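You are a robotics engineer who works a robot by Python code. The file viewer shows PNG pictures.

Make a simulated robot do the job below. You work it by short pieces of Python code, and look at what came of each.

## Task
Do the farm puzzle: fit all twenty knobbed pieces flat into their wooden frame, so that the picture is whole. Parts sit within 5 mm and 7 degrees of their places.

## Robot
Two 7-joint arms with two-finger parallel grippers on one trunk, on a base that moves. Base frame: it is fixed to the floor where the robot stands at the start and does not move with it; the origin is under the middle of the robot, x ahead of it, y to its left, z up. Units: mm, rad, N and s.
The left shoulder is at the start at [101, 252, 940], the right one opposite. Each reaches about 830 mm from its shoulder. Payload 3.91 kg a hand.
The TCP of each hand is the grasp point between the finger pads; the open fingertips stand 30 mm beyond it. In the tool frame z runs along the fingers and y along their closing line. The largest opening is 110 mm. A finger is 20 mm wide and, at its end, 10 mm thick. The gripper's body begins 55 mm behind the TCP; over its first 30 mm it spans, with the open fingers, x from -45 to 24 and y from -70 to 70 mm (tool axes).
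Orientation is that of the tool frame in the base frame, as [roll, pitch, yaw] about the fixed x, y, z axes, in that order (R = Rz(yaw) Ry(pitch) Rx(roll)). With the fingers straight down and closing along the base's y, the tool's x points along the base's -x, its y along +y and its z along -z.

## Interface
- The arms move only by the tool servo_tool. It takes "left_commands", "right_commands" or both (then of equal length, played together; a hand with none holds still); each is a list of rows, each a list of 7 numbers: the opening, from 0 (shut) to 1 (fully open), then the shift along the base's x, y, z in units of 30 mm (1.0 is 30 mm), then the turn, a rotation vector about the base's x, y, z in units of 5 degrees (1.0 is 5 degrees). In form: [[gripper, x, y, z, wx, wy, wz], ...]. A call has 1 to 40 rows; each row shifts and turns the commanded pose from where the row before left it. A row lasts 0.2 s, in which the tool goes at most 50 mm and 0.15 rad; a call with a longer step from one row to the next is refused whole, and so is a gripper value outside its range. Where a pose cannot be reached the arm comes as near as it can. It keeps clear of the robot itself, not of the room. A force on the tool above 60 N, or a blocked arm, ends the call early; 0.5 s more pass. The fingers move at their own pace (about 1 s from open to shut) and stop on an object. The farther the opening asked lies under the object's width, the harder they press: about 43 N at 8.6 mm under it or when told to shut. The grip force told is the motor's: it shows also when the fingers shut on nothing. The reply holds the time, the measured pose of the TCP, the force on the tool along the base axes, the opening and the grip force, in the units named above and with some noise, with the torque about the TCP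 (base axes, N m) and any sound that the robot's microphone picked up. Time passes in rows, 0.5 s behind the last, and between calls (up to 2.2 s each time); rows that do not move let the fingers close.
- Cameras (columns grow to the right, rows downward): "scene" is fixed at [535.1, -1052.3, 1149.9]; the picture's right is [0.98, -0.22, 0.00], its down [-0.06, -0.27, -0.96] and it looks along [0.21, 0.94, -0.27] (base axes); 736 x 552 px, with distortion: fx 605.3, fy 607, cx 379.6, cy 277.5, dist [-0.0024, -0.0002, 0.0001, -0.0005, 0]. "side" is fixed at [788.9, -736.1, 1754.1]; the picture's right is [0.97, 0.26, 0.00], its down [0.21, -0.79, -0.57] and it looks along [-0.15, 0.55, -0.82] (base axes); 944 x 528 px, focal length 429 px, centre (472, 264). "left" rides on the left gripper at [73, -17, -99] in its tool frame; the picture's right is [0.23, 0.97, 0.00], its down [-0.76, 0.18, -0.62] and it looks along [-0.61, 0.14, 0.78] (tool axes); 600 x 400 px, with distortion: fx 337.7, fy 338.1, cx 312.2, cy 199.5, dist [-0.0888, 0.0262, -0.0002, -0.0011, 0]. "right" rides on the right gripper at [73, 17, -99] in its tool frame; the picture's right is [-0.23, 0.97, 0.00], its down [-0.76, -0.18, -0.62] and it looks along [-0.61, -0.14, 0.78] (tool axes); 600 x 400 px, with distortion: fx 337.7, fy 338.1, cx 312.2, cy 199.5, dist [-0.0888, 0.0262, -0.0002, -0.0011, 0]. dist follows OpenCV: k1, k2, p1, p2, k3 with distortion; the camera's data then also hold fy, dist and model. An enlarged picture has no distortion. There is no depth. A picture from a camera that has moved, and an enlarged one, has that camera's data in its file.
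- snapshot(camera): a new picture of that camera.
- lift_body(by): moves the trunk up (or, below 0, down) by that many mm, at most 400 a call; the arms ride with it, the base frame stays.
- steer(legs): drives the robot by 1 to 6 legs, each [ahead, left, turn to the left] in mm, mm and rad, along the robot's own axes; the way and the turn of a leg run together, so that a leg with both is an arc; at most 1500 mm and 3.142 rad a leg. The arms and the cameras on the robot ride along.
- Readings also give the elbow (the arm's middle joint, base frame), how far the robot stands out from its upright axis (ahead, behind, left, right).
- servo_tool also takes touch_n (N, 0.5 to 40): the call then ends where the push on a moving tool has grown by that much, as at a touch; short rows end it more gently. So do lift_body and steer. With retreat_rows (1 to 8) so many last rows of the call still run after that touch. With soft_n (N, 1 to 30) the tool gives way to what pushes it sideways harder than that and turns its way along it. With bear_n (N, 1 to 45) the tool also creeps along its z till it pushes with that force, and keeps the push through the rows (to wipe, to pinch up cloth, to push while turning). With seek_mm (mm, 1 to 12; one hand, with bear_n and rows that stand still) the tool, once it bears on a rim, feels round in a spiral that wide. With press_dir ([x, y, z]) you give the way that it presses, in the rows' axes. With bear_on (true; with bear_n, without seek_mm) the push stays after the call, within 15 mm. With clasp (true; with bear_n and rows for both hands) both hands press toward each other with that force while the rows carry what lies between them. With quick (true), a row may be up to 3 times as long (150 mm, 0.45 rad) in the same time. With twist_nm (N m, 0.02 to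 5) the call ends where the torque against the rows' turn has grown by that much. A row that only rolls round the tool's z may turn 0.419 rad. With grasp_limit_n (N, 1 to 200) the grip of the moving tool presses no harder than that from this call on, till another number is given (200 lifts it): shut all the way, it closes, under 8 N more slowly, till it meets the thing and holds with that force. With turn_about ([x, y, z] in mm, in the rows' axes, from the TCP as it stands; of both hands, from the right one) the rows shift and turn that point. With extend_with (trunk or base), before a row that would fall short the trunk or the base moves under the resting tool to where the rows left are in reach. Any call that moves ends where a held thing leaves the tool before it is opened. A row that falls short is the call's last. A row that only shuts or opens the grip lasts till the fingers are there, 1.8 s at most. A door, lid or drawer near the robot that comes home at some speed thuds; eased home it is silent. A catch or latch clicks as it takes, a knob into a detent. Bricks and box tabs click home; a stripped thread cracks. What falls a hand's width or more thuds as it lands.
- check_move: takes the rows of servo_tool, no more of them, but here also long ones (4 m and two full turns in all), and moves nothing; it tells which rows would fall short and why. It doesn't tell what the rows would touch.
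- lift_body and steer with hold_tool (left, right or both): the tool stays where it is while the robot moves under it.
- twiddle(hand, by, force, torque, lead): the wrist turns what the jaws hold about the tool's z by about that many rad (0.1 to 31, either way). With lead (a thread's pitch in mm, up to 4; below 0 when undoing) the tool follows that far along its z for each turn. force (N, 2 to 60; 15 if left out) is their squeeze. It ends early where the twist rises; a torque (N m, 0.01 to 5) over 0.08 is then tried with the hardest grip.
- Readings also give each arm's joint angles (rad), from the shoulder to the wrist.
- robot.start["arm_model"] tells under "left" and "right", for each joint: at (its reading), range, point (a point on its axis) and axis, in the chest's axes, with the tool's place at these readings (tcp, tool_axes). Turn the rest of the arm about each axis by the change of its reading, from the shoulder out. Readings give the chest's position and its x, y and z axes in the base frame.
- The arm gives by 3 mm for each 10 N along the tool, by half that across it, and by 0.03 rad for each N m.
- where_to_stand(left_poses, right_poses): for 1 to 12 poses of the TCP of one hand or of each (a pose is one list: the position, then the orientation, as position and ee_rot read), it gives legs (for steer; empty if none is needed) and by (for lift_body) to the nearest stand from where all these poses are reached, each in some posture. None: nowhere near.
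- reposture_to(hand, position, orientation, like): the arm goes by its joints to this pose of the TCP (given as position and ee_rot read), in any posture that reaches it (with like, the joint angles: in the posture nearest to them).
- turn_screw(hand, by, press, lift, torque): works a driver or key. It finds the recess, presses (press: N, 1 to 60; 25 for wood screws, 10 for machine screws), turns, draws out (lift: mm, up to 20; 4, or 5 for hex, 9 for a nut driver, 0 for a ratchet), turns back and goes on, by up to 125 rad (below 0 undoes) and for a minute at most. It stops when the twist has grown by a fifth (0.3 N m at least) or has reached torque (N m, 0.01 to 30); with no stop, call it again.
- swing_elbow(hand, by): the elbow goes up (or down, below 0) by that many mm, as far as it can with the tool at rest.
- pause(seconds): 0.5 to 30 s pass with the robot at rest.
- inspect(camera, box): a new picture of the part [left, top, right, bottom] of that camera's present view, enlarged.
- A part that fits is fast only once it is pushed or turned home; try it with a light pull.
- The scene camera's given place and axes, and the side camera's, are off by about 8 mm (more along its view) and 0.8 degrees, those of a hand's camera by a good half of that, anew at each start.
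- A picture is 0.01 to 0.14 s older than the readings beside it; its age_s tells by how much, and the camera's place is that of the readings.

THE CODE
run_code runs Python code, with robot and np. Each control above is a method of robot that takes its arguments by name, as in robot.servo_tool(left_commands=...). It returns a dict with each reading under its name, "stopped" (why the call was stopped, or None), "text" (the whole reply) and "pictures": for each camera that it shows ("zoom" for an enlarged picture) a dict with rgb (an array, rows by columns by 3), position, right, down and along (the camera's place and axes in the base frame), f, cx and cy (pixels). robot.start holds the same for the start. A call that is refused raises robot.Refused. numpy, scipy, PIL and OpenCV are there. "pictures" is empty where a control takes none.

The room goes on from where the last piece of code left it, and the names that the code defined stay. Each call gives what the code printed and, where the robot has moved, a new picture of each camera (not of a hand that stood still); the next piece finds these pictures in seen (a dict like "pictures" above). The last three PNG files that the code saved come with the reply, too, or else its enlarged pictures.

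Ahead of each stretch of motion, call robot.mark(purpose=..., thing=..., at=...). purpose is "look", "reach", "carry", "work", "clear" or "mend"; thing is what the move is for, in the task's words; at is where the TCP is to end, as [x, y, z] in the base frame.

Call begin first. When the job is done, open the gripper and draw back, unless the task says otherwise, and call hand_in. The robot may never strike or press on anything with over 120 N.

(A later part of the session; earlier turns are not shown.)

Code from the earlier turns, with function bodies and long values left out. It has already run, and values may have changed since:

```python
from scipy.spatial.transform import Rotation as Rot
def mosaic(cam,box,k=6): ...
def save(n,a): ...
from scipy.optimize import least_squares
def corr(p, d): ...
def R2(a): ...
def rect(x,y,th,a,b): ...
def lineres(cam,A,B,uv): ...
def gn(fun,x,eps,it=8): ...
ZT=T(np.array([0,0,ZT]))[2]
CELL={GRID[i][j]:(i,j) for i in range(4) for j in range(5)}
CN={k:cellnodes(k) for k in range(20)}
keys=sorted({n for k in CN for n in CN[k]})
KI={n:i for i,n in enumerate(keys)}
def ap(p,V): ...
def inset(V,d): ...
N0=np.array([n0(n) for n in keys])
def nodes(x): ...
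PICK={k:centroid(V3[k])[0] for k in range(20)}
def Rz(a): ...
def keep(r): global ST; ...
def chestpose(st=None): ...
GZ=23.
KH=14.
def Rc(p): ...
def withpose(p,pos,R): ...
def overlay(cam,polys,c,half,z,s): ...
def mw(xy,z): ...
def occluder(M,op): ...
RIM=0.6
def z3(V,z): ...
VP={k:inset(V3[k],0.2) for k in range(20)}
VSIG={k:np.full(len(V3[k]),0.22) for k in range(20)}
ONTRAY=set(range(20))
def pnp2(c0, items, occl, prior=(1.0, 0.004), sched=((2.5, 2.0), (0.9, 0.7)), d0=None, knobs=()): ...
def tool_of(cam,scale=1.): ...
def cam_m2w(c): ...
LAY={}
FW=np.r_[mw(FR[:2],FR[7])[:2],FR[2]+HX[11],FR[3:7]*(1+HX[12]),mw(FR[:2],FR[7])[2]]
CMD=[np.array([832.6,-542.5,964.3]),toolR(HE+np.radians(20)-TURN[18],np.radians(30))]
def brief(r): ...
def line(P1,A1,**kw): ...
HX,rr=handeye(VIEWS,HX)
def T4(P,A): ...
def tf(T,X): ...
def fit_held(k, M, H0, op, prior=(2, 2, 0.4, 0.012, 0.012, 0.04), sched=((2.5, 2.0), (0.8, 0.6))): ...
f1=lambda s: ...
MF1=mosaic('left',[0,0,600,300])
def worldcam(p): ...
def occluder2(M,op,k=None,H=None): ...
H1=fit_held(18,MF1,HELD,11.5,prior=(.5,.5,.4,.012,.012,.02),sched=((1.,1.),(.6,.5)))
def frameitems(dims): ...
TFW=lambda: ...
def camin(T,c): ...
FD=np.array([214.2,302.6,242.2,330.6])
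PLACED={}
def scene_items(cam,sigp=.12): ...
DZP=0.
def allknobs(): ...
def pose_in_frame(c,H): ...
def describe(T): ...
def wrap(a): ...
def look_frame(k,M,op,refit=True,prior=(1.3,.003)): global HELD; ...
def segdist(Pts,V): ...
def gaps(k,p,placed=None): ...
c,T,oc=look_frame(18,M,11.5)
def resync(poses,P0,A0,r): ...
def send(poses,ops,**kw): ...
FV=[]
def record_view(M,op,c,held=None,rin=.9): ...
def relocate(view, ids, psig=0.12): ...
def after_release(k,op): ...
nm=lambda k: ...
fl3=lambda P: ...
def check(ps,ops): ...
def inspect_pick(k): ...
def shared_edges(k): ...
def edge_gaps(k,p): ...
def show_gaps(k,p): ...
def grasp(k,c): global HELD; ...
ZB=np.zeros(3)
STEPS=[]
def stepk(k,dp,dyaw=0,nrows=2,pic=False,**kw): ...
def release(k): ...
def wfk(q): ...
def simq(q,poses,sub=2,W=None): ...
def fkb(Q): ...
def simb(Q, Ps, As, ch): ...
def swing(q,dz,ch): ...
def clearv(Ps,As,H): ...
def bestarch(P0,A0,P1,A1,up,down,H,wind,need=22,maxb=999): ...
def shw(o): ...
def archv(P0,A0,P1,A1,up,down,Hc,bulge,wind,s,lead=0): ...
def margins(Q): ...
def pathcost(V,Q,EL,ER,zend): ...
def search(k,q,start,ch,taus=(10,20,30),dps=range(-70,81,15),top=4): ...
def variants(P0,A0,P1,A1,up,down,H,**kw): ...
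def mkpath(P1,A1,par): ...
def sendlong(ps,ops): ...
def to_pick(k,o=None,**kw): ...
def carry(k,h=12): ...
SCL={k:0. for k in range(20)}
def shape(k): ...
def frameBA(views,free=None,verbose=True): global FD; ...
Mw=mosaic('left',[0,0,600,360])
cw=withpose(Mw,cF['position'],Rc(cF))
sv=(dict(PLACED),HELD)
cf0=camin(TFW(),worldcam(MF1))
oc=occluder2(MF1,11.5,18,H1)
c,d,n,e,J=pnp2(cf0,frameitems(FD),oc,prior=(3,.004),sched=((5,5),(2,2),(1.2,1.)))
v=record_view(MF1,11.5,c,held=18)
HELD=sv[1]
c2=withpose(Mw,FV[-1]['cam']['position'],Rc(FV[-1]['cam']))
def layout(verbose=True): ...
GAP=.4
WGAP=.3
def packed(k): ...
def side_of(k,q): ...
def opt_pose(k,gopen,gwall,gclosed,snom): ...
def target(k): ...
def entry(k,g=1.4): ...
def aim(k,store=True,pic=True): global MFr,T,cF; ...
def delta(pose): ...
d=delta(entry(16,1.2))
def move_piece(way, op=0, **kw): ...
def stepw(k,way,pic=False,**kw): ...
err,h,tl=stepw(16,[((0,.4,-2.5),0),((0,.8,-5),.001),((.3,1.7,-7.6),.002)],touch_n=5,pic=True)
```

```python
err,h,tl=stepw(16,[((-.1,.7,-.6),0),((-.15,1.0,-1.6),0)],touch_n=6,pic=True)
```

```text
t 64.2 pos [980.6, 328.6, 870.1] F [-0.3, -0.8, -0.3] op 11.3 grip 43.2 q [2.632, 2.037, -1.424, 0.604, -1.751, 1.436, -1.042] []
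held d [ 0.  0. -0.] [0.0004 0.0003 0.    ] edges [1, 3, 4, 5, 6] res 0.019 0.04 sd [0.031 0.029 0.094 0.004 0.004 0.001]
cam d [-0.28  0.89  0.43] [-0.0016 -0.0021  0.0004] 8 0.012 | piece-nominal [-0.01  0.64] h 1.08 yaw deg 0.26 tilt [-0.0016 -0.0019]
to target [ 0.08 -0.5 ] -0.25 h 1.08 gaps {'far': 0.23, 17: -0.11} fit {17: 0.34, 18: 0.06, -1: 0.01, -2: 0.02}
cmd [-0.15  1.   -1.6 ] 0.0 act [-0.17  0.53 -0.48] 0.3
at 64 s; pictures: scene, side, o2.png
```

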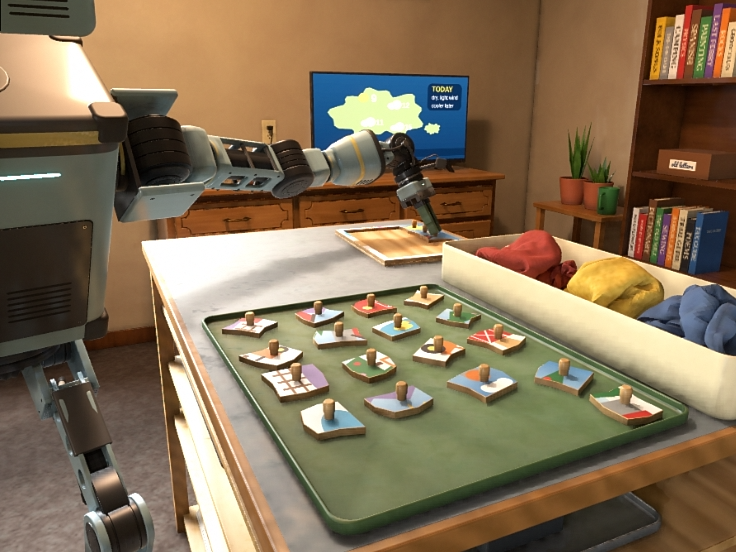

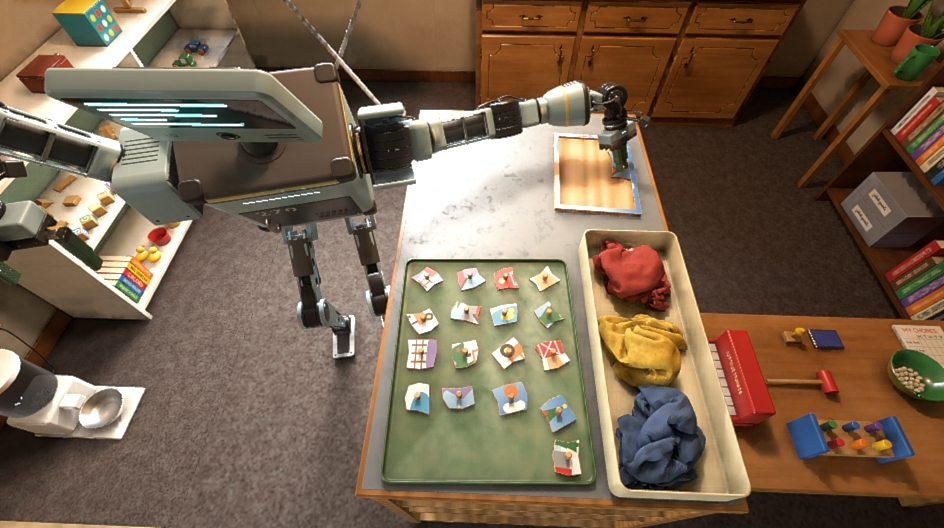

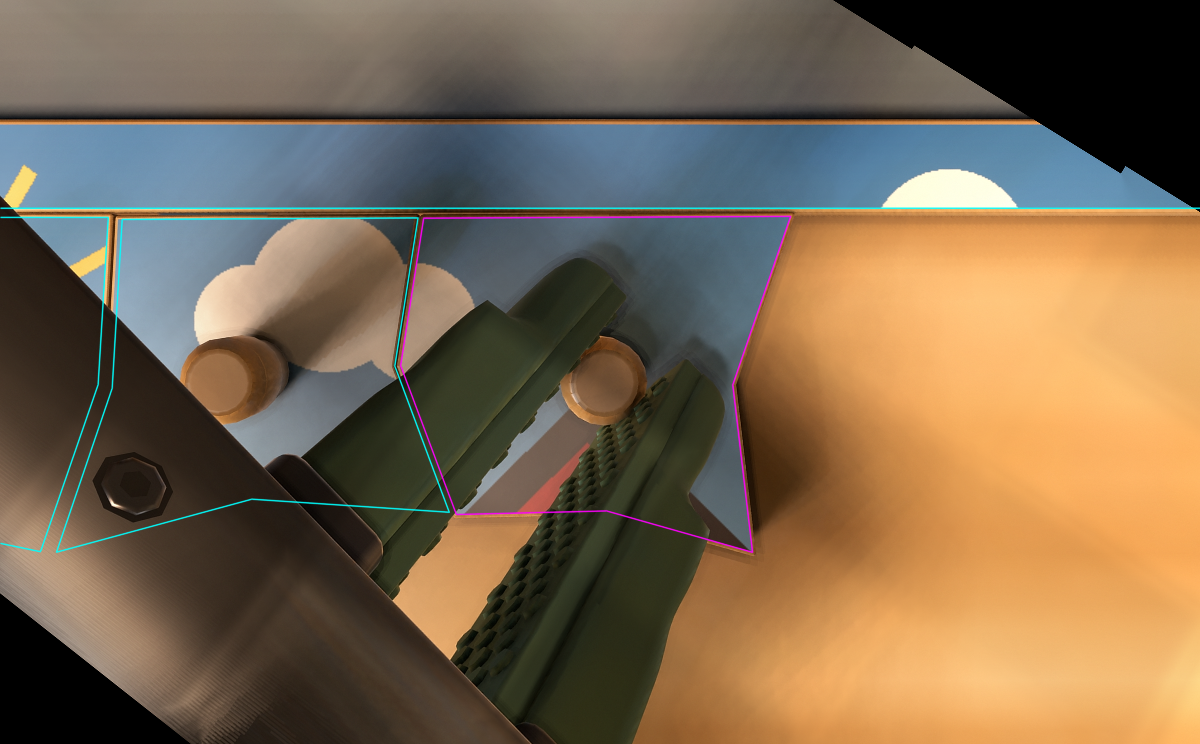

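```python
def track(M,op,c,held=None,rin=1.1,ps=.35):
    # re-find the lying pieces that this view shows
    v=record_view(M,op,c,held=held,rin=rin);ob=v['ob'];c0=v['cam'];ids=[k for k in PLACED if (ob[:,0]==k).sum()>=2];SH={k:shape(k) for k in PLACED}
    rv0=Rot.from_matrix(Rc(c0)@v['R0'].T).as_rotvec()-CB[3:];dp0=c0['position']-v['p0']-CB[:3];FI=frameitems(FD);ms={k:ob[:,0]==k for k in set(ob[:,0].astype(int))}
    def ee(x):
        c=corr(c0,x[:6]);A=np.zeros((len(ob),3));B=A.copy()
        for k,m in ms.items():
            I=ob[m,1].astype(int);X=FI[-1-k][0] if k<0 else z3(ap(PLACED[k]+x[6+3*ids.index(k):9+3*ids.index(k)],SH[k]),DZP);A[m]=X[I];B[m]=X[(I+1)%len(X)]
        return lineres(c,A,B,ob[:,2:4])/(c['f']/np.linalg.norm(A-c['position'],axis=1))
    sg=np.array([.035 if k<0 else VSIG[int(k)][int(i)] for k,i in ob[:,:2]])*np.maximum(1,(20/ob[:,4])**.5)
    def f(x):
        r=ee(x)/sg;m=x[6:]/np.tile([ps,ps,ps/45],len(ids)) if len(ids) else np.zeros(0);m=np.sign(m)*np.sqrt(np.log1p(9*m*m)) if rob else m
        return np.r_[np.sign(r)*2*np.sqrt(np.log1p(r*r/4)) if rob else r/2,(dp0+x[:3])/1.2,(rv0+x[3:6])/.0025,m]
    x=np.zeros(6+3*len(ids))
    for rob in(0,1): x=least_squares(f,x,x_scale=[1,1,1,.003,.003,.003]+[1,1,.02]*len(ids),loss='linear' if rob else 'soft_l1',max_nfev=30).x
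    mv={k:x[6+3*i:9+3*i] for i,k in enumerate(ids)};e=ee(x)
    for k in ids: PLACED[k]=PLACED[k]+mv[k]
    v['cam']={a:b for a,b in corr(c0,x[:6]).items()};v['poses']={k:PLACED[k].copy() for k in ids}
    print('tracked',{k:(m[:2].round(2).tolist(),round(float(np.degrees(m[2])),2)) for k,m in mv.items() if np.abs(m[:2]).max()>.12 or abs(m[2])>.003},'of',ids,'res',np.abs(e).mean().round(3),np.abs(e).max().round(2))
    return withpose(M,v['cam']['position'],Rc(v['cam'])),v
CB=np.array([0,.5,0,-.0005,-.003,.0015]);FV2=[]
def locate(M,op,held=None):
    cf0=camin(TFW(),worldcam(M));cf0=corr(cf0,CB);oc=occluder2(M,op,held,HELD) if held is not None else occluder(M,op)
    c,d,n,e,J=pnp2(cf0,scene_items(cf0,sigp=.25),oc,prior=(1.3,.0025),sched=((3,3),(1.2,1.)),knobs=allknobs())
    c,v=track(M,op,c,held);FV2.append(v);return c,v
def picture(c,k,name='o2.png',extra=()):
    pol=[(ap(PLACED[q],shape(q)),0,(0,255,255)) for q in PLACED]+[(rect(0,0,0,*FD[:2]),0,(0,255,255))]+list(extra)
    save(name,np.rot90(overlay(c,pol,LAY['PO'][k][:2],(62,100),0,6)))
def release(k,dz=0):
    p,_=describe(T);PLACED[k]=p[[0,1,3]].copy();PLACED[k][2]=LAY['PO'][k][2]+wrap(p[3]-LAY['PO'][k][2])
    ps=[(CMD[0]+[0,0,dz],CMD[1])]
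    if dz: r=send(ps,[0],touch_n=5);brief(r)
    robot.mark(purpose='clear',thing=nm(k),at=fl3(CMD[0]+[0,0,36]))
    r=send([tuple(CMD)],[26]);brief(r)
    M=mosaic('left',[0,0,600,330]);c,v=locate(M,r['left_opening'])
    print('released',k,'off nominal',(PLACED[k]-LAY['PO'][k])[:2].round(2),np.degrees(wrap(PLACED[k][2]-LAY['PO'][k][2])).round(2),show_gaps(k,PLACED[k]))
    picture(c,k,'o3.png');return c
FV.pop()
cw=release(16,-.9);print({k:show_gaps(k,PLACED[k]) for k in PLACED})
save('o1.png',np.rot90(overlay(cw,[],(90,33),(20,25),0,20)))
```

```text
t 64.7 pos [980.5, 328.6, 869.7] F [0.5, -1.0, 1.5] op 11.3 grip 43.2 q [2.635, 2.04, -1.426, 0.606, -1.749, 1.433, -1.042] []
t 65.2 pos [981.8, 328.3, 869.6] F [-0.4, 0.5, -0.2] op 26.1 grip 0.1 q [2.639, 2.037, -1.429, 0.599, -1.749, 1.431, -1.045] []
tracked {18: ([0.02, -0.36], -0.01), 17: ([0.02, 0.46], -0.02)} of [18, 17, 16] res 0.032 0.28
released 16 off nominal [-0.09  0.64] 0.32 [(17, [0.3, 0.38]), ('far', [0.31, 0.63]), (17, [0.33, 0.36])]
{18: [(17, [0.34, 0.33]), ('far', [0.31, 0.28]), ('left', [0.96, 0.89]), (17, [0.55, 0.43])], 17: [(16, [0.36, 0.33]), ('far', [0.42, 0.63]), (18, [0.33, 0.35]), (18, [0.43, 0.55]), (16, [0.38, 0.3])], 16: [(17, [0.3, 0.38]), ('far', [0.31, 0.63]), (17, [0.33, 0.36])]}
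at 65 s; pictures: scene, left, side, o3.png, o1.png
```

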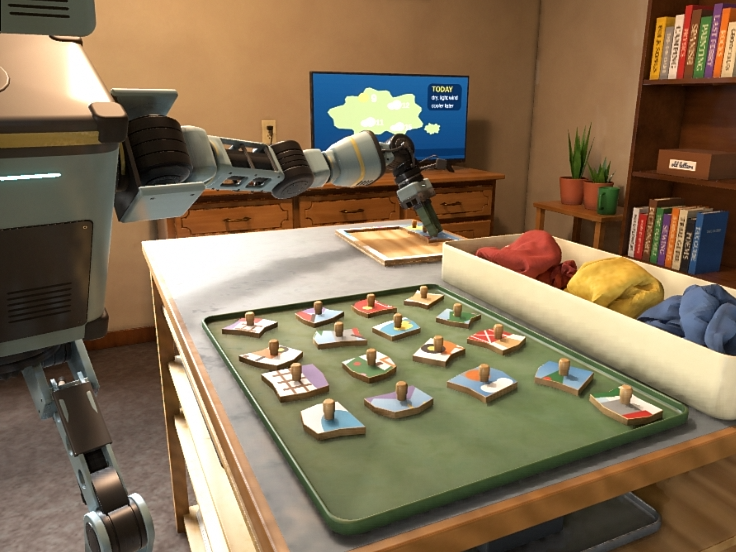

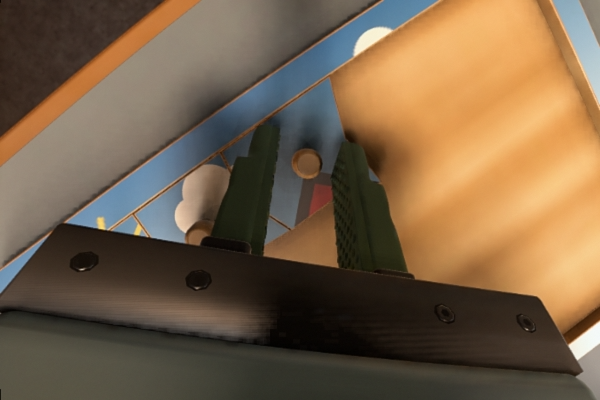

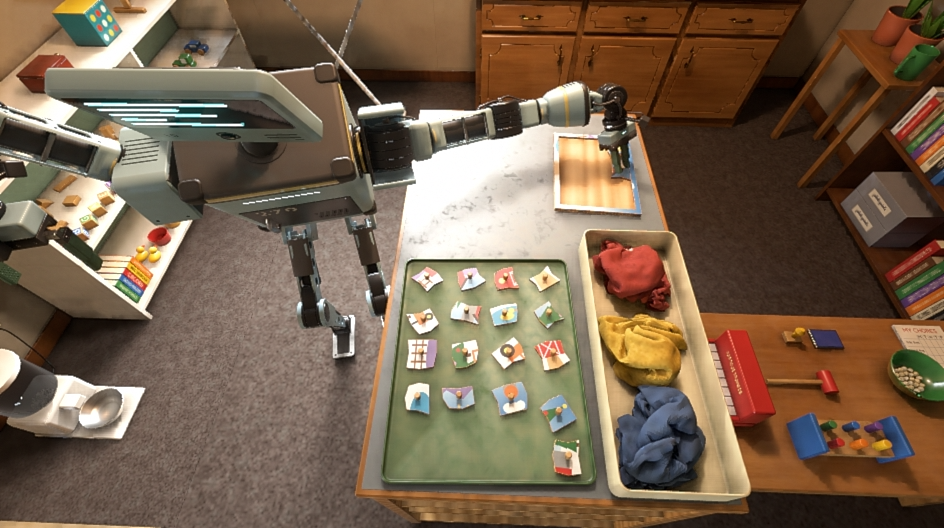

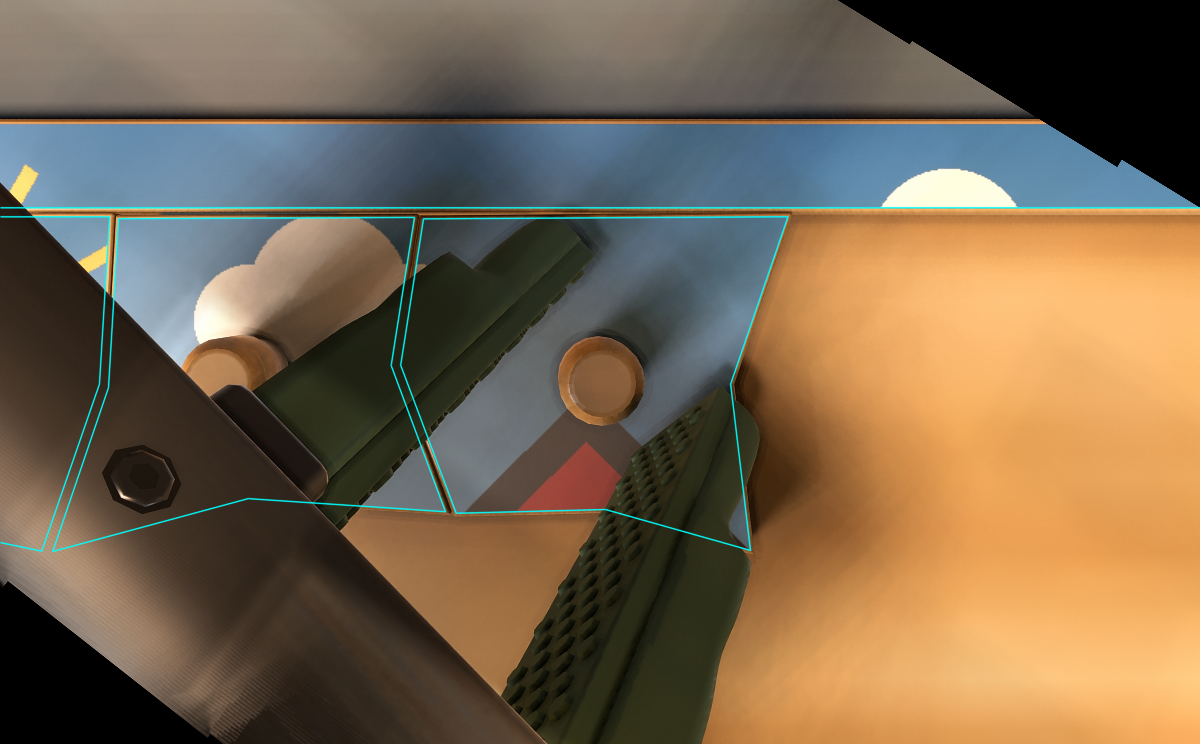

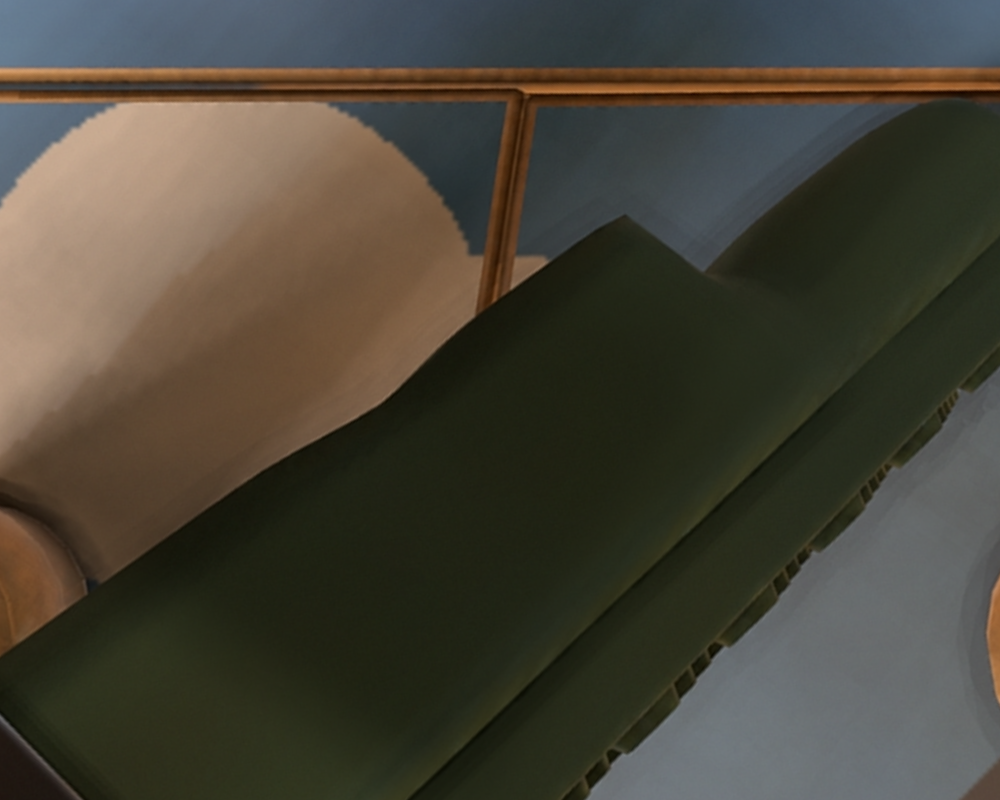

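```python
RIM=RIMF=.75;GAP=.05;WGAP=.05
PLACED[18][1]+=.36
layout()
def packed(k):
    i,j=CELL[k];gn_=2*(LAY['x'][2]-RIM);return LAY['PO'][k]+[((3-i)*(gn_-GAP)+.1)*(i>0),((4-j)*(gn_-GAP)+.1)*(j>0),0]
def aim(k,pic=True):
    global T,cF,MFr,HELD
    op=ST['left_opening'];MFr=mosaic('left',[0,0,600,330])
    HELD=fit_held(k,MFr,HELD,op,prior=(.5,.5,.15,.004,.004,.02),sched=((1.,1.),(.6,.5)))
    c,v=locate(MFr,op,held=k);cF=c;T=pose_in_frame(c,HELD);p,tl=describe(T);tg=target(k);err=np.r_[tg[:2]-p[:2],wrap(tg[2]-p[3])]
    Tc=np.linalg.inv(TFW())@T4(*CMD)@HELD;pc,_=describe(Tc);ERRS.append(np.r_[k,p[:3]-pc[:3],wrap(p[3]-pc[3])])
    print('to target',err[:2].round(2),np.degrees(err[2]).round(2),'h',p[2].round(2),'tilt',tl.round(4),'gaps',gaps(k,p[[0,1,3]]),'act-cmd',ERRS[-1][1:4].round(2),np.degrees(ERRS[-1][4]).round(2))
    if pic: picture(c,k,extra=[(tf(T,z3(shape(k),0))[:,:2],p[2],(255,0,255))])
    return err,p[2],tl
ERRS=[]
def carry(k,h=12,g=2.2):
    tg=entry(k,g);Tt=T4(np.r_[ap(FW[:3],tg[:2]),FW[7]+h]+ZB,Rz(tg[2]+FW[2]))@np.linalg.inv(HELD)
    V=variants(CMD[0],CMD[1],Tt[:3,3],Tt[:3,:3],45,42,HELD)
    Q,EL,ER=simb(np.tile(np.array(ST['left_joint angles'],float),(len(V),1)),np.array([v['Ps'] for v in V]),np.array([v['As'] for v in V]),chestpose());cst,mg=pathcost(V,Q,EL,ER,1070);v=V[int(cst.argmin())]
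    ps,ss=mkpath(Tt[:3,3],Tt[:3,:3],v['par']+(v['lead'],))
    # a slower last stretch leaves less standing error
    ps=ps[:-1]+[(ps[-1][0]+[0,0,2.5],ps[-1][1]),ps[-1]]
    robot.mark(purpose='carry',thing=nm(k),at=fl3(Tt[:3,3]-[0,0,h]))
    r=sendlong(ps,[0]*len(ps))
    if r is None: return False
    brief(r);return r['stopped'] is None
if to_pick(14):
    M,c=inspect_pick(14)
```

```text
layout W,H,inset [212.062 299.801   1.033] bias 0.008 rms 0.76
14 {'tau': 30, 'dp': 35, 'go': (36, 15, 90, 0, 0, 0), 'back': (45, 50, 115, -60, 0, -0.9), 'turn': (15, 70), 'cb': 127, 'margin': 0.23, 'j': 6, 'ez': (992, 992), 'j4': (1.53, 1.27), 'cost': 2.33}
path (36, 15, 90, 0, 0, 0) turn 15 rows 23 margin 0.26 elbow 999.0
t 70.2 pos [789.7, -435.4, 911.3] F [0.0, -0.7, -0.3] op 73.4 grip 0.2 q [2.258, 0.89, -1.735, 1.527, -2.005, 1.405, 1.401] []
pnp [-0.64 -0.93  1.47] [-0.0021  0.0009  0.002 ] 22 0.16 knob moved [0.13 0.21] seen-model [0.06 0.06] [(34, -0.44, 0.05), (29, 0.03, -0.03), (69, 0.2, -0.38), (35, 0.26, 0.03), (23, 0.08, -0.1), (18, 0.17, -0.02), (37, 0.05, 0.0)]
cam-cmd [-0.84 -1.03 -0.07] [ 0.0019 -0.0014  0.0006] seen-cmd [-1.56 -2.26  1.43] [-0.0002 -0.0005  0.0026]
at 70 s; pictures: scene, left, side, o1.png
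```

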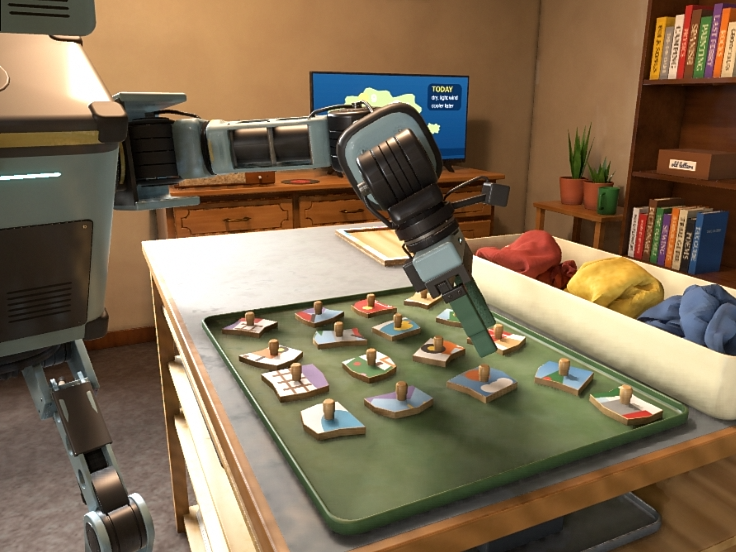

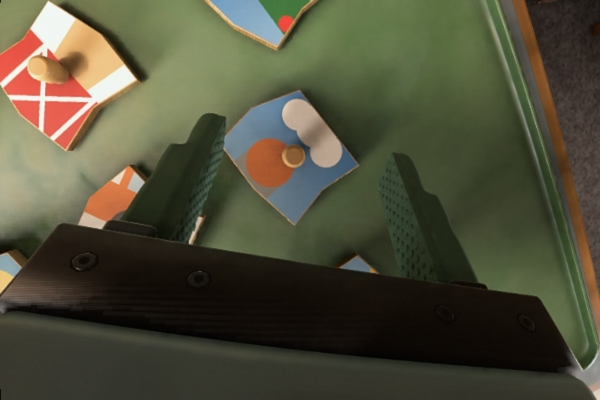

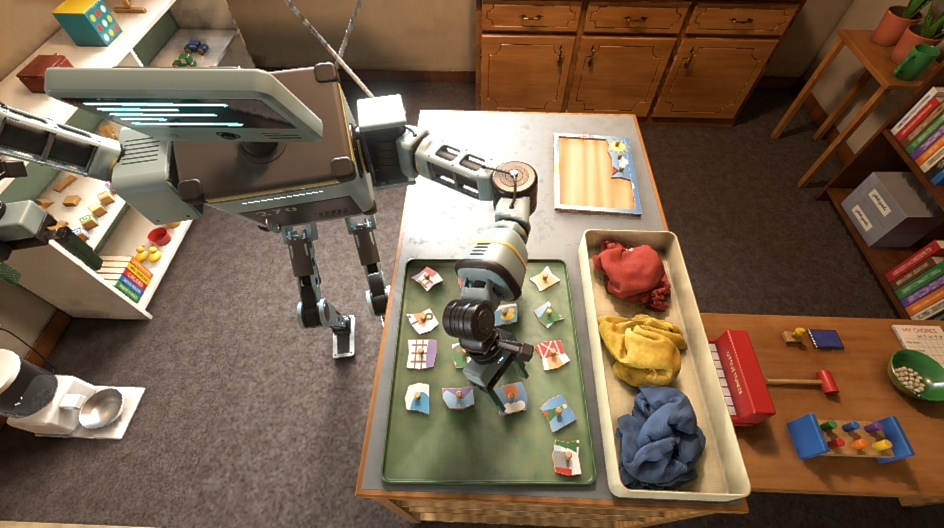

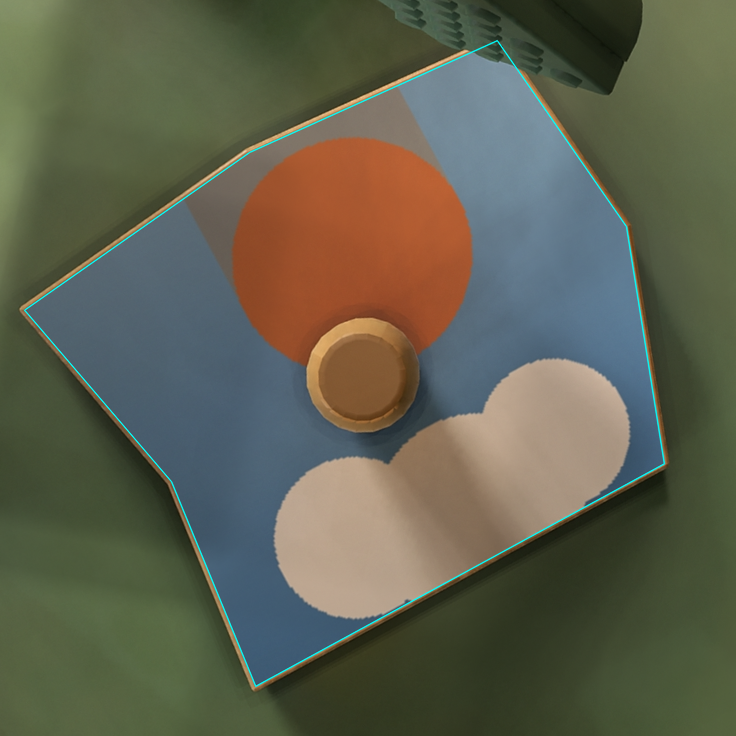

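```python
def grasp_target(k,c):
    Pt,At=tool_of(cam_m2w(c));K=mw(PICK[k],ZT)+[0,0,KH];e=(Pt+At[:,2]*GZ)-(CMD[0]+CMD[1][:,2]*GZ)
    return K-CMD[1][:,2]*GZ-e*[.55,.55,.8]-[0,0,.5]
def grasp(k,c):
    global HELD
    Pg=grasp_target(k,c);ps=line(Pg,CMD[1],vmax=15,ramp=1.6);ops=list(np.linspace(58,23,len(ps)))
    if not check(ps,ops): return False
    Pt,At=tool_of(cam_m2w(c));K=mw(PICK[k],ZT);H0=np.linalg.inv(T4(K+[0,0,KH]-At[:,2]*GZ,At))@T4(K,np.eye(3))
    r=send(ps+[ps[-1]]*2,ops+[21,0]);brief(r)
    if r['stopped'] or not 10<r['left_opening']<13.5: return False
    M=mosaic('left',[190,40,430,270]);HELD=fit_held(k,M,H0,r['left_opening'],prior=(2,2,1.5,.004,.004,.04));ONTRAY.discard(k)
    print('knob in tool',tf(HELD,np.array([0,0,KH])).round(2));return True
if grasp(14,c):
    layout()
    if carry(14): err,h,tl=aim(14);print('final',show_gaps(14,target(14)),'entry',show_gaps(14,entry(14,1.6)))
```

```text
t 72.2 pos [790.3, -433.1, 863.4] F [1.1, 0.0, 1.0] op 11.4 grip 42.3 q [2.173, 0.89, -1.751, 1.525, -2.063, 1.333, 1.445] []
held d [ 0.88 -0.36  0.98] [-0.0002 -0.0003 -0.0011] edges [1, 2, 3, 4, 5, 6] res 0.01 0.05 sd [0.04  0.039 0.163 0.004 0.004 0.001]
knob in tool [ 1.31 -0.01 22.62]
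layout W,H,inset [212.085 299.786   1.035] bias 0.002 rms 0.76
path (45, 42, 115, -60, 0, -0.9) turn 70 rows 24 margin 0.25 elbow 1002.0
t 77.7 pos [987.0, 248.8, 880.6] F [0.2, 0.2, 1.0] op 11.7 grip 43.3 q [2.538, 2.063, -1.738, 1.293, -2.288, 1.491, 1.15] []
held d [0.03 0.   0.01] [-0.0002 -0.0009  0.0016] edges [1, 2, 3, 4, 5, 6] res 0.017 0.04 sd [0.035 0.039 0.111 0.004 0.004 0.001]
tracked {17: ([0.06, 0.13], 0.01)} of [17, 16] res 0.014 0.04
to target [2.48 3.4 ] 0.04 h 12.71 tilt [-0.0025 -0.0017] gaps {'far': 2.49, 16: 2.96} act-cmd [-0.39 -1.09  0.7 ] -0.16
final [('far', [-0.0, 0.11]), (16, [0.46, 0.23]), (16, [0.11, -0.12])] entry [('far', [1.5, 1.64]), (16, [2.47, 2.25]), (16, [1.52, 1.31])]
at 78 s; pictures: scene, left, side, o2.png
```

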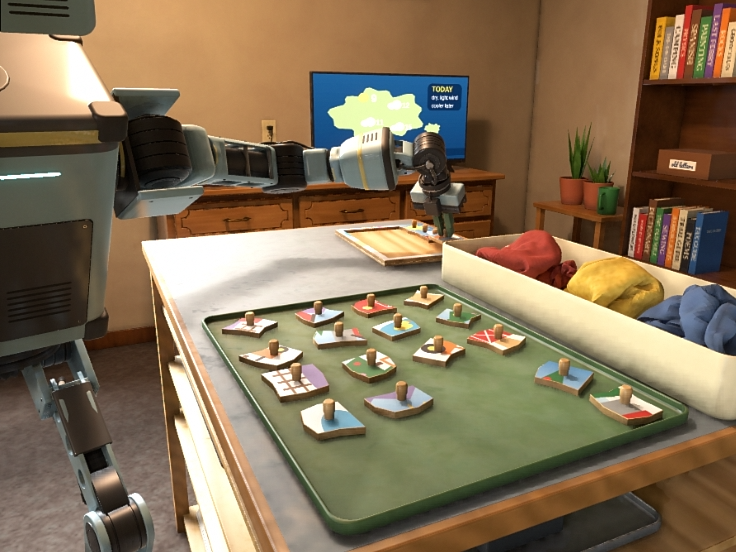

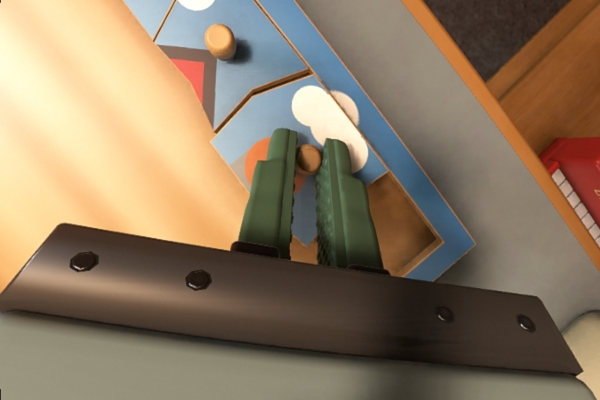

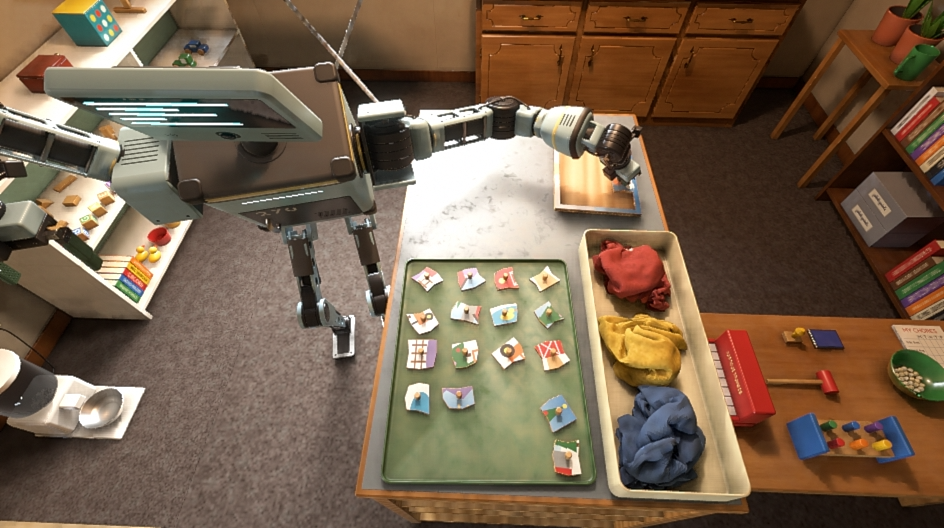

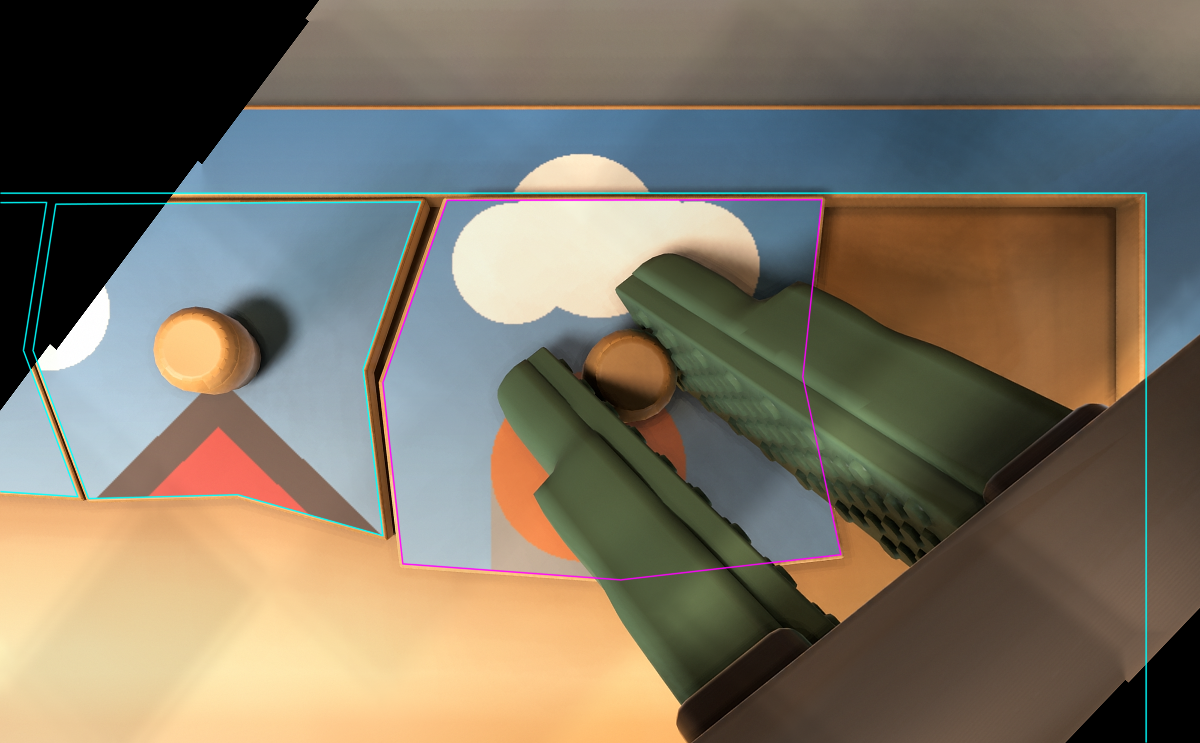

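```python
def enter_open(k,h,pic=False,short=.5):
    e=ERRS[-1];adjv=np.array([.5*e[1],.5*e[2],0])   # half of the standing error goes away with the next move
    de=delta(entry(k,1.7))+adjv;df=delta(target(k))+adjv;p,_=describe(T)
    cur=min(gaps(k,p[[0,1,3]]).values())
    de[:2]=np.minimum(de[:2],np.maximum(de[:2]*.5,0)) if cur>1.5 else de[:2]
    df[:2]-=short;z=lambda hh:hh-h+.5*e[3]*0
    way=[((de[0],de[1],z(9.6)),df[2]*.5),((de[0],de[1],z(6.3)),df[2]),(((de[0]+df[0])/2,(de[1]+df[1])/2,z(3.8)),df[2]),((df[0],df[1],z(2.3)),df[2])]
    return stepw(k,way,touch_n=5,pic=pic)
err,h,tl=enter_open(14,h,pic=True);print(show_gaps(14,describe(T)[0][[0,1,3]]))
```

```text
t 78.9 pos [989.6, 251.9, 870.9] F [-0.1, 1.4, 0.7] op 11.7 grip 43.0 q [2.539, 2.059, -1.768, 1.269, -2.279, 1.456, 1.152] []
held d [-0. -0.  0.] [-0.0001 -0.0008  0.0003] edges [1, 2, 3, 4, 5, 6] res 0.016 0.05 sd [0.035 0.039 0.111 0.004 0.004 0.001]
tracked {16: ([0.03, 0.12], -0.13)} of [17, 16] res 0.016 0.04
to target [ 0.05 -0.14] -0.01 h 2.41 tilt [-0.0027 -0.0008] gaps {'far': 0.05, 16: -0.23} act-cmd [0.25 0.25 0.8 ] -0.19
cmd [  1.78   2.36 -10.41] 0.04 act [  2.42   3.69 -10.3 ] 0.03
[('far', [0.06, 0.16]), (16, [0.26, 0.08]), (16, [-0.05, -0.22])]
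at 79 s; pictures: scene, left, side, o2.png
```

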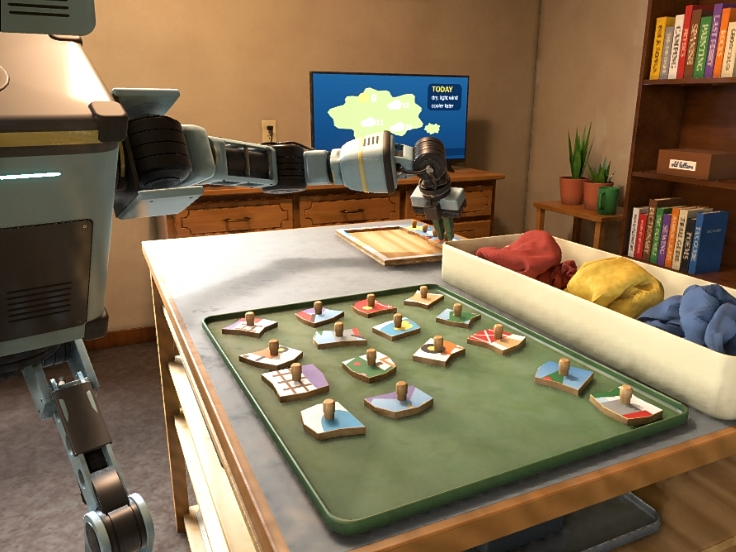

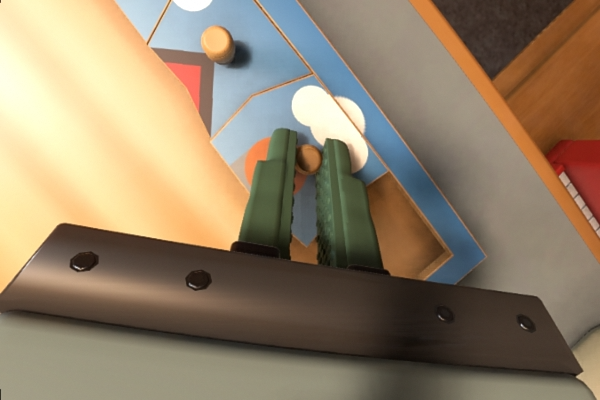

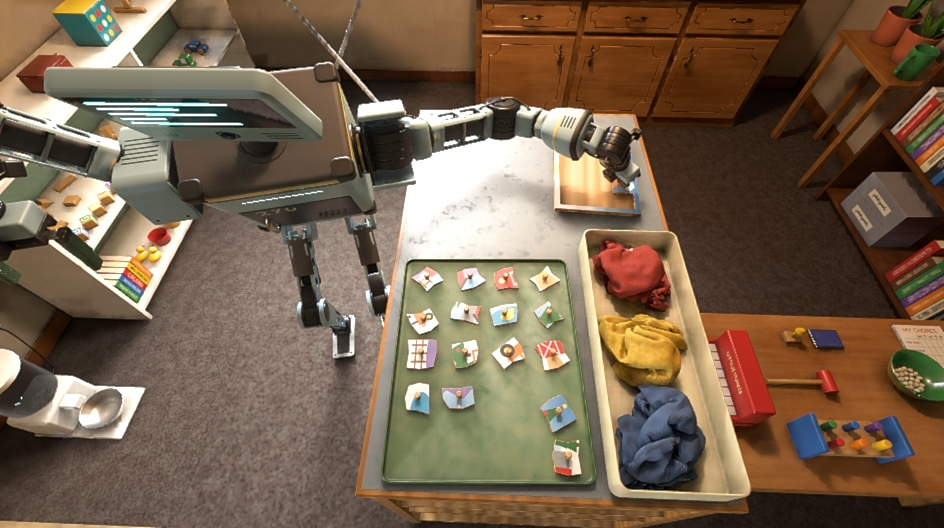

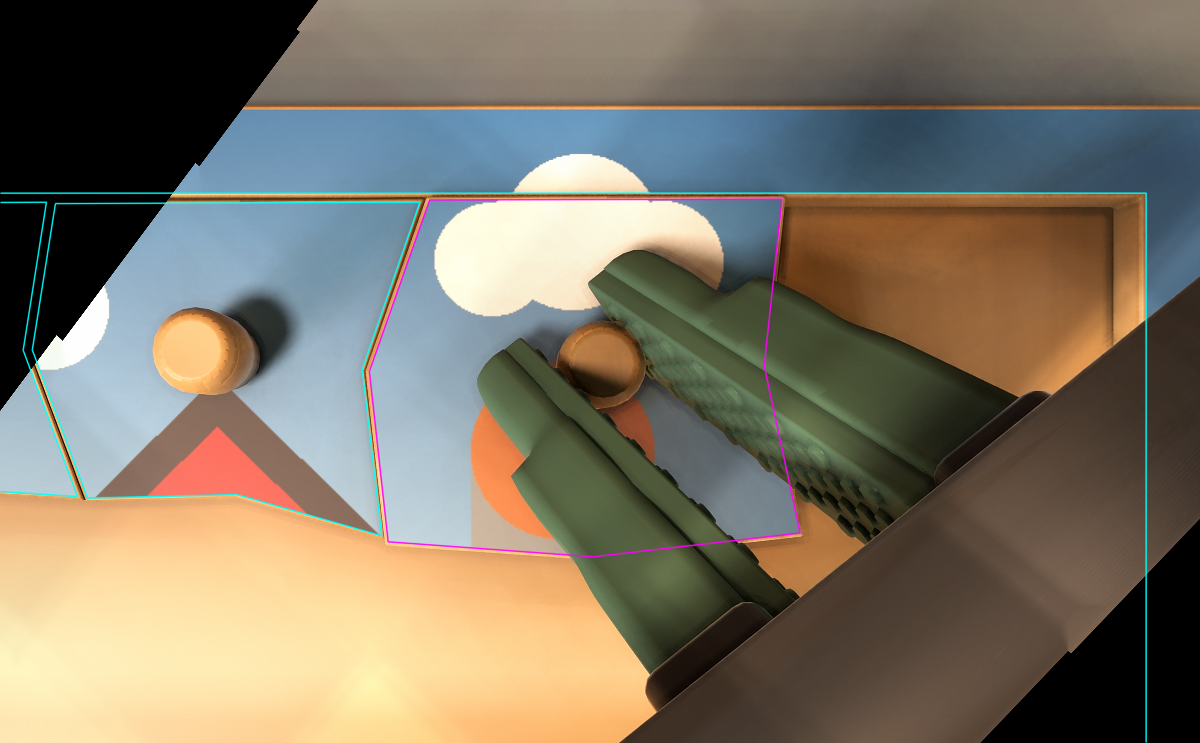

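```python
RIM=RIMF=.63;GAP=.12;WGAP=.12
err,h,tl=stepw(14,[((0.1,.7,-.9),-.001),((0.1,1.1,-2.1),-.002)],touch_n=6)
cw=release(14,-.6 if h>.8 else 0)
print('15:',show_gaps(15,target(15)),show_gaps(15,entry(15,1.3)))
```

```text
t 79.5 pos [988.0, 253.6, 867.8] F [-0.5, -0.5, -0.8] op 11.7 grip 43.3 q [2.539, 2.065, -1.772, 1.271, -2.279, 1.45, 1.154] []
held d [-0.    0.    0.01] [-0.0001 -0.0006  0.0001] edges [1, 2, 3, 4, 5, 6] res 0.016 0.05 sd [0.034 0.039 0.111 0.004 0.004 0.001]
tracked {17: ([0.03, 0.44], -0.09), 16: ([0.02, 0.52], -0.39)} of [17, 16] res 0.015 0.04
to target [ 0.56 -0.01] 0.0 h 0.78 tilt [-0.0032 -0.001 ] gaps {'far': 0.67, 16: 0.06} act-cmd [-0.19 -0.23  1.27] -0.15
cmd [ 0.1  1.1 -2.1] -0.11 act [-0.34  0.62 -1.63] -0.07
t 80.1 pos [988.0, 253.8, 867.7] F [-0.5, -0.2, 0.9] op 25.6 grip 0.0 q [2.539, 2.065, -1.773, 1.271, -2.279, 1.45, 1.154] []
tracked {17: ([-0.04, 0.37], -0.09), 16: ([-0.08, 0.38], -0.02), 14: ([0.06, 0.27], -0.01)} of [17, 16, 14] res 0.016 0.07
released 14 off nominal [-0.34  2.38] -0.04 [('far', [0.62, 0.65]), (16, [0.35, 0.33]), (16, [0.21, 0.19])]
15: [(14, [2.66, 2.75]), ('right', [1.13, 1.33]), ('far', [0.08, 0.3]), (14, [2.49, 2.59])] [(14, [1.81, 1.9]), ('right', [1.75, 1.95]), ('far', [1.25, 1.48]), (14, [2.0, 2.1])]
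at 80 s; pictures: scene, left, side, o3.png
```

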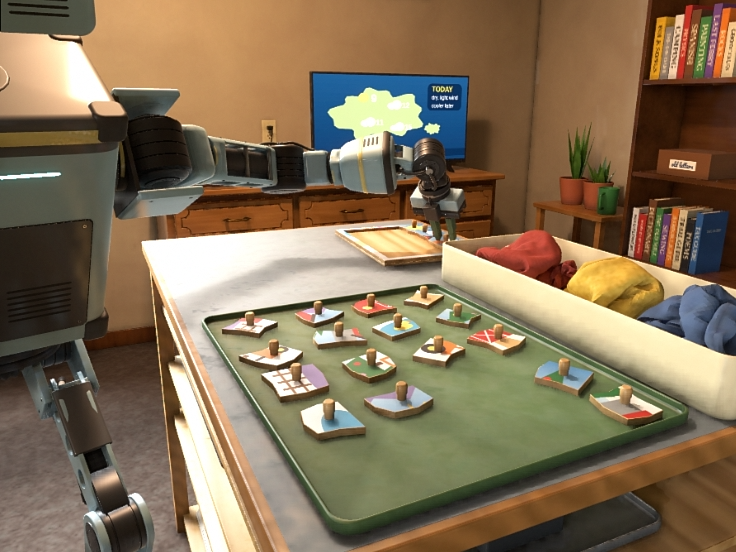

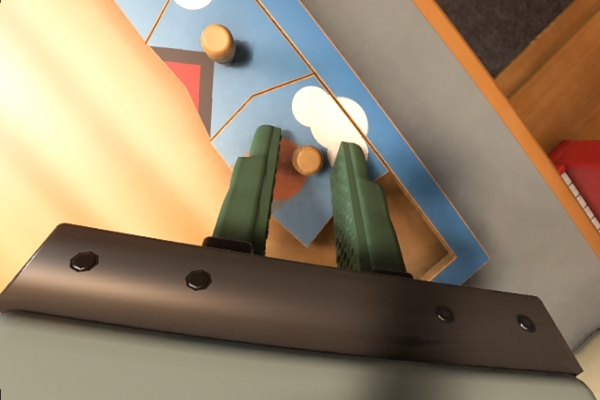

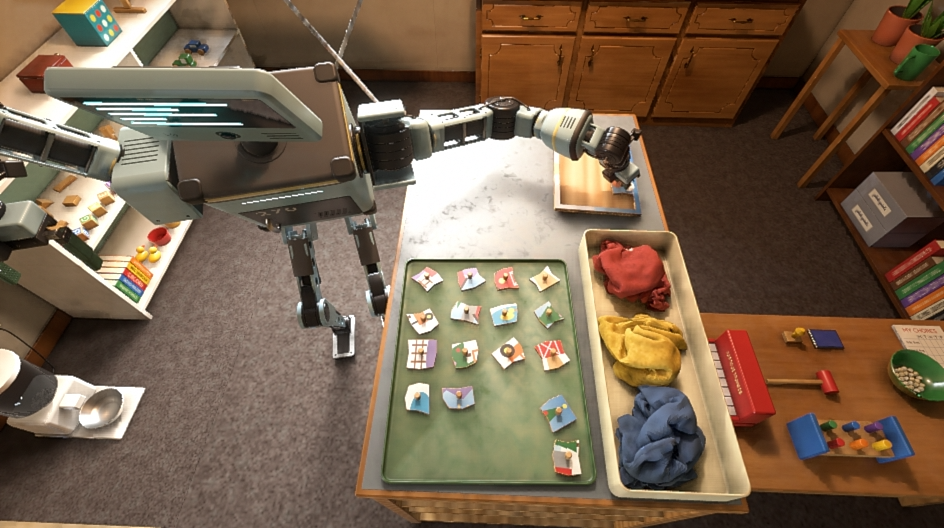

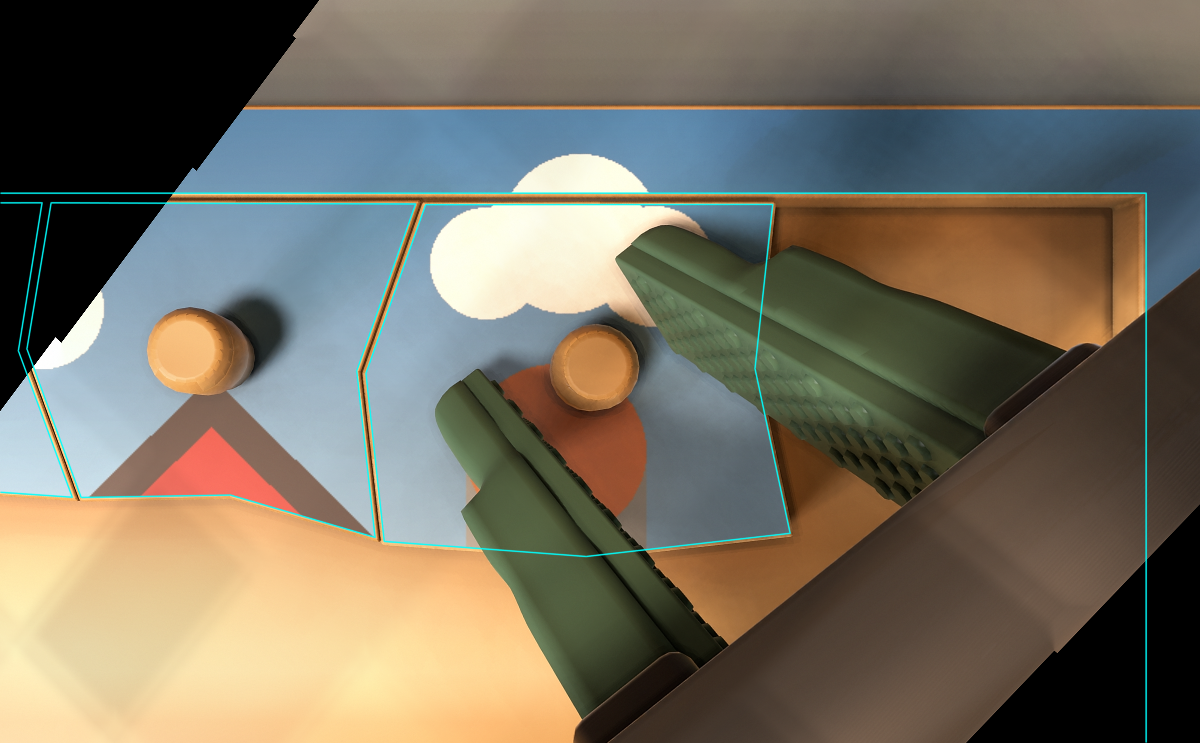

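```python
if to_pick(15,taus=(15,20,25,30),dps=range(-80,-19,10)):
    M,c=inspect_pick(15)
```

```text
15 {'tau': 30, 'dp': -50, 'go': (36, 15, 115, -60, 0, 0.9), 'back': (85, 50, 115, 0, 0, 0), 'turn': (-53, -32), 'cb': 40, 'margin': 0.25, 'j': 1, 'ez': (986, 986), 'j4': (0.99, 1.07), 'cost': 2.5}
path (36, 15, 115, -60, 0, 0.9) turn -53 rows 22 margin 0.3 elbow 1012.0
t 85.0 pos [889.6, -443.2, 911.9] F [-0.1, 0.7, -0.6] op 74.3 grip 0.1 q [2.169, 0.733, -1.614, 0.986, -2.037, 1.421, 1.311] []
pnp [-0.4  -0.96  1.09] [ 0.0006 -0.0001  0.004 ] 18 0.129 knob moved [0.06 0.18] seen-model [ 0.06 -0.02] [(31, -0.04, -0.01), (31, 0.42, -0.04), (30, -0.05, -0.6), (70, -0.06, -0.08), (67, 0.25, 0.02), (31, 0.04, 0.02)]
cam-cmd [-0.37 -1.56  1.3 ] [-0.0051  0.0028  0.0011] seen-cmd [-0.69 -2.51  2.38] [-0.0045  0.0027  0.0051]
at 85 s; pictures: scene, left, side, o1.png
```

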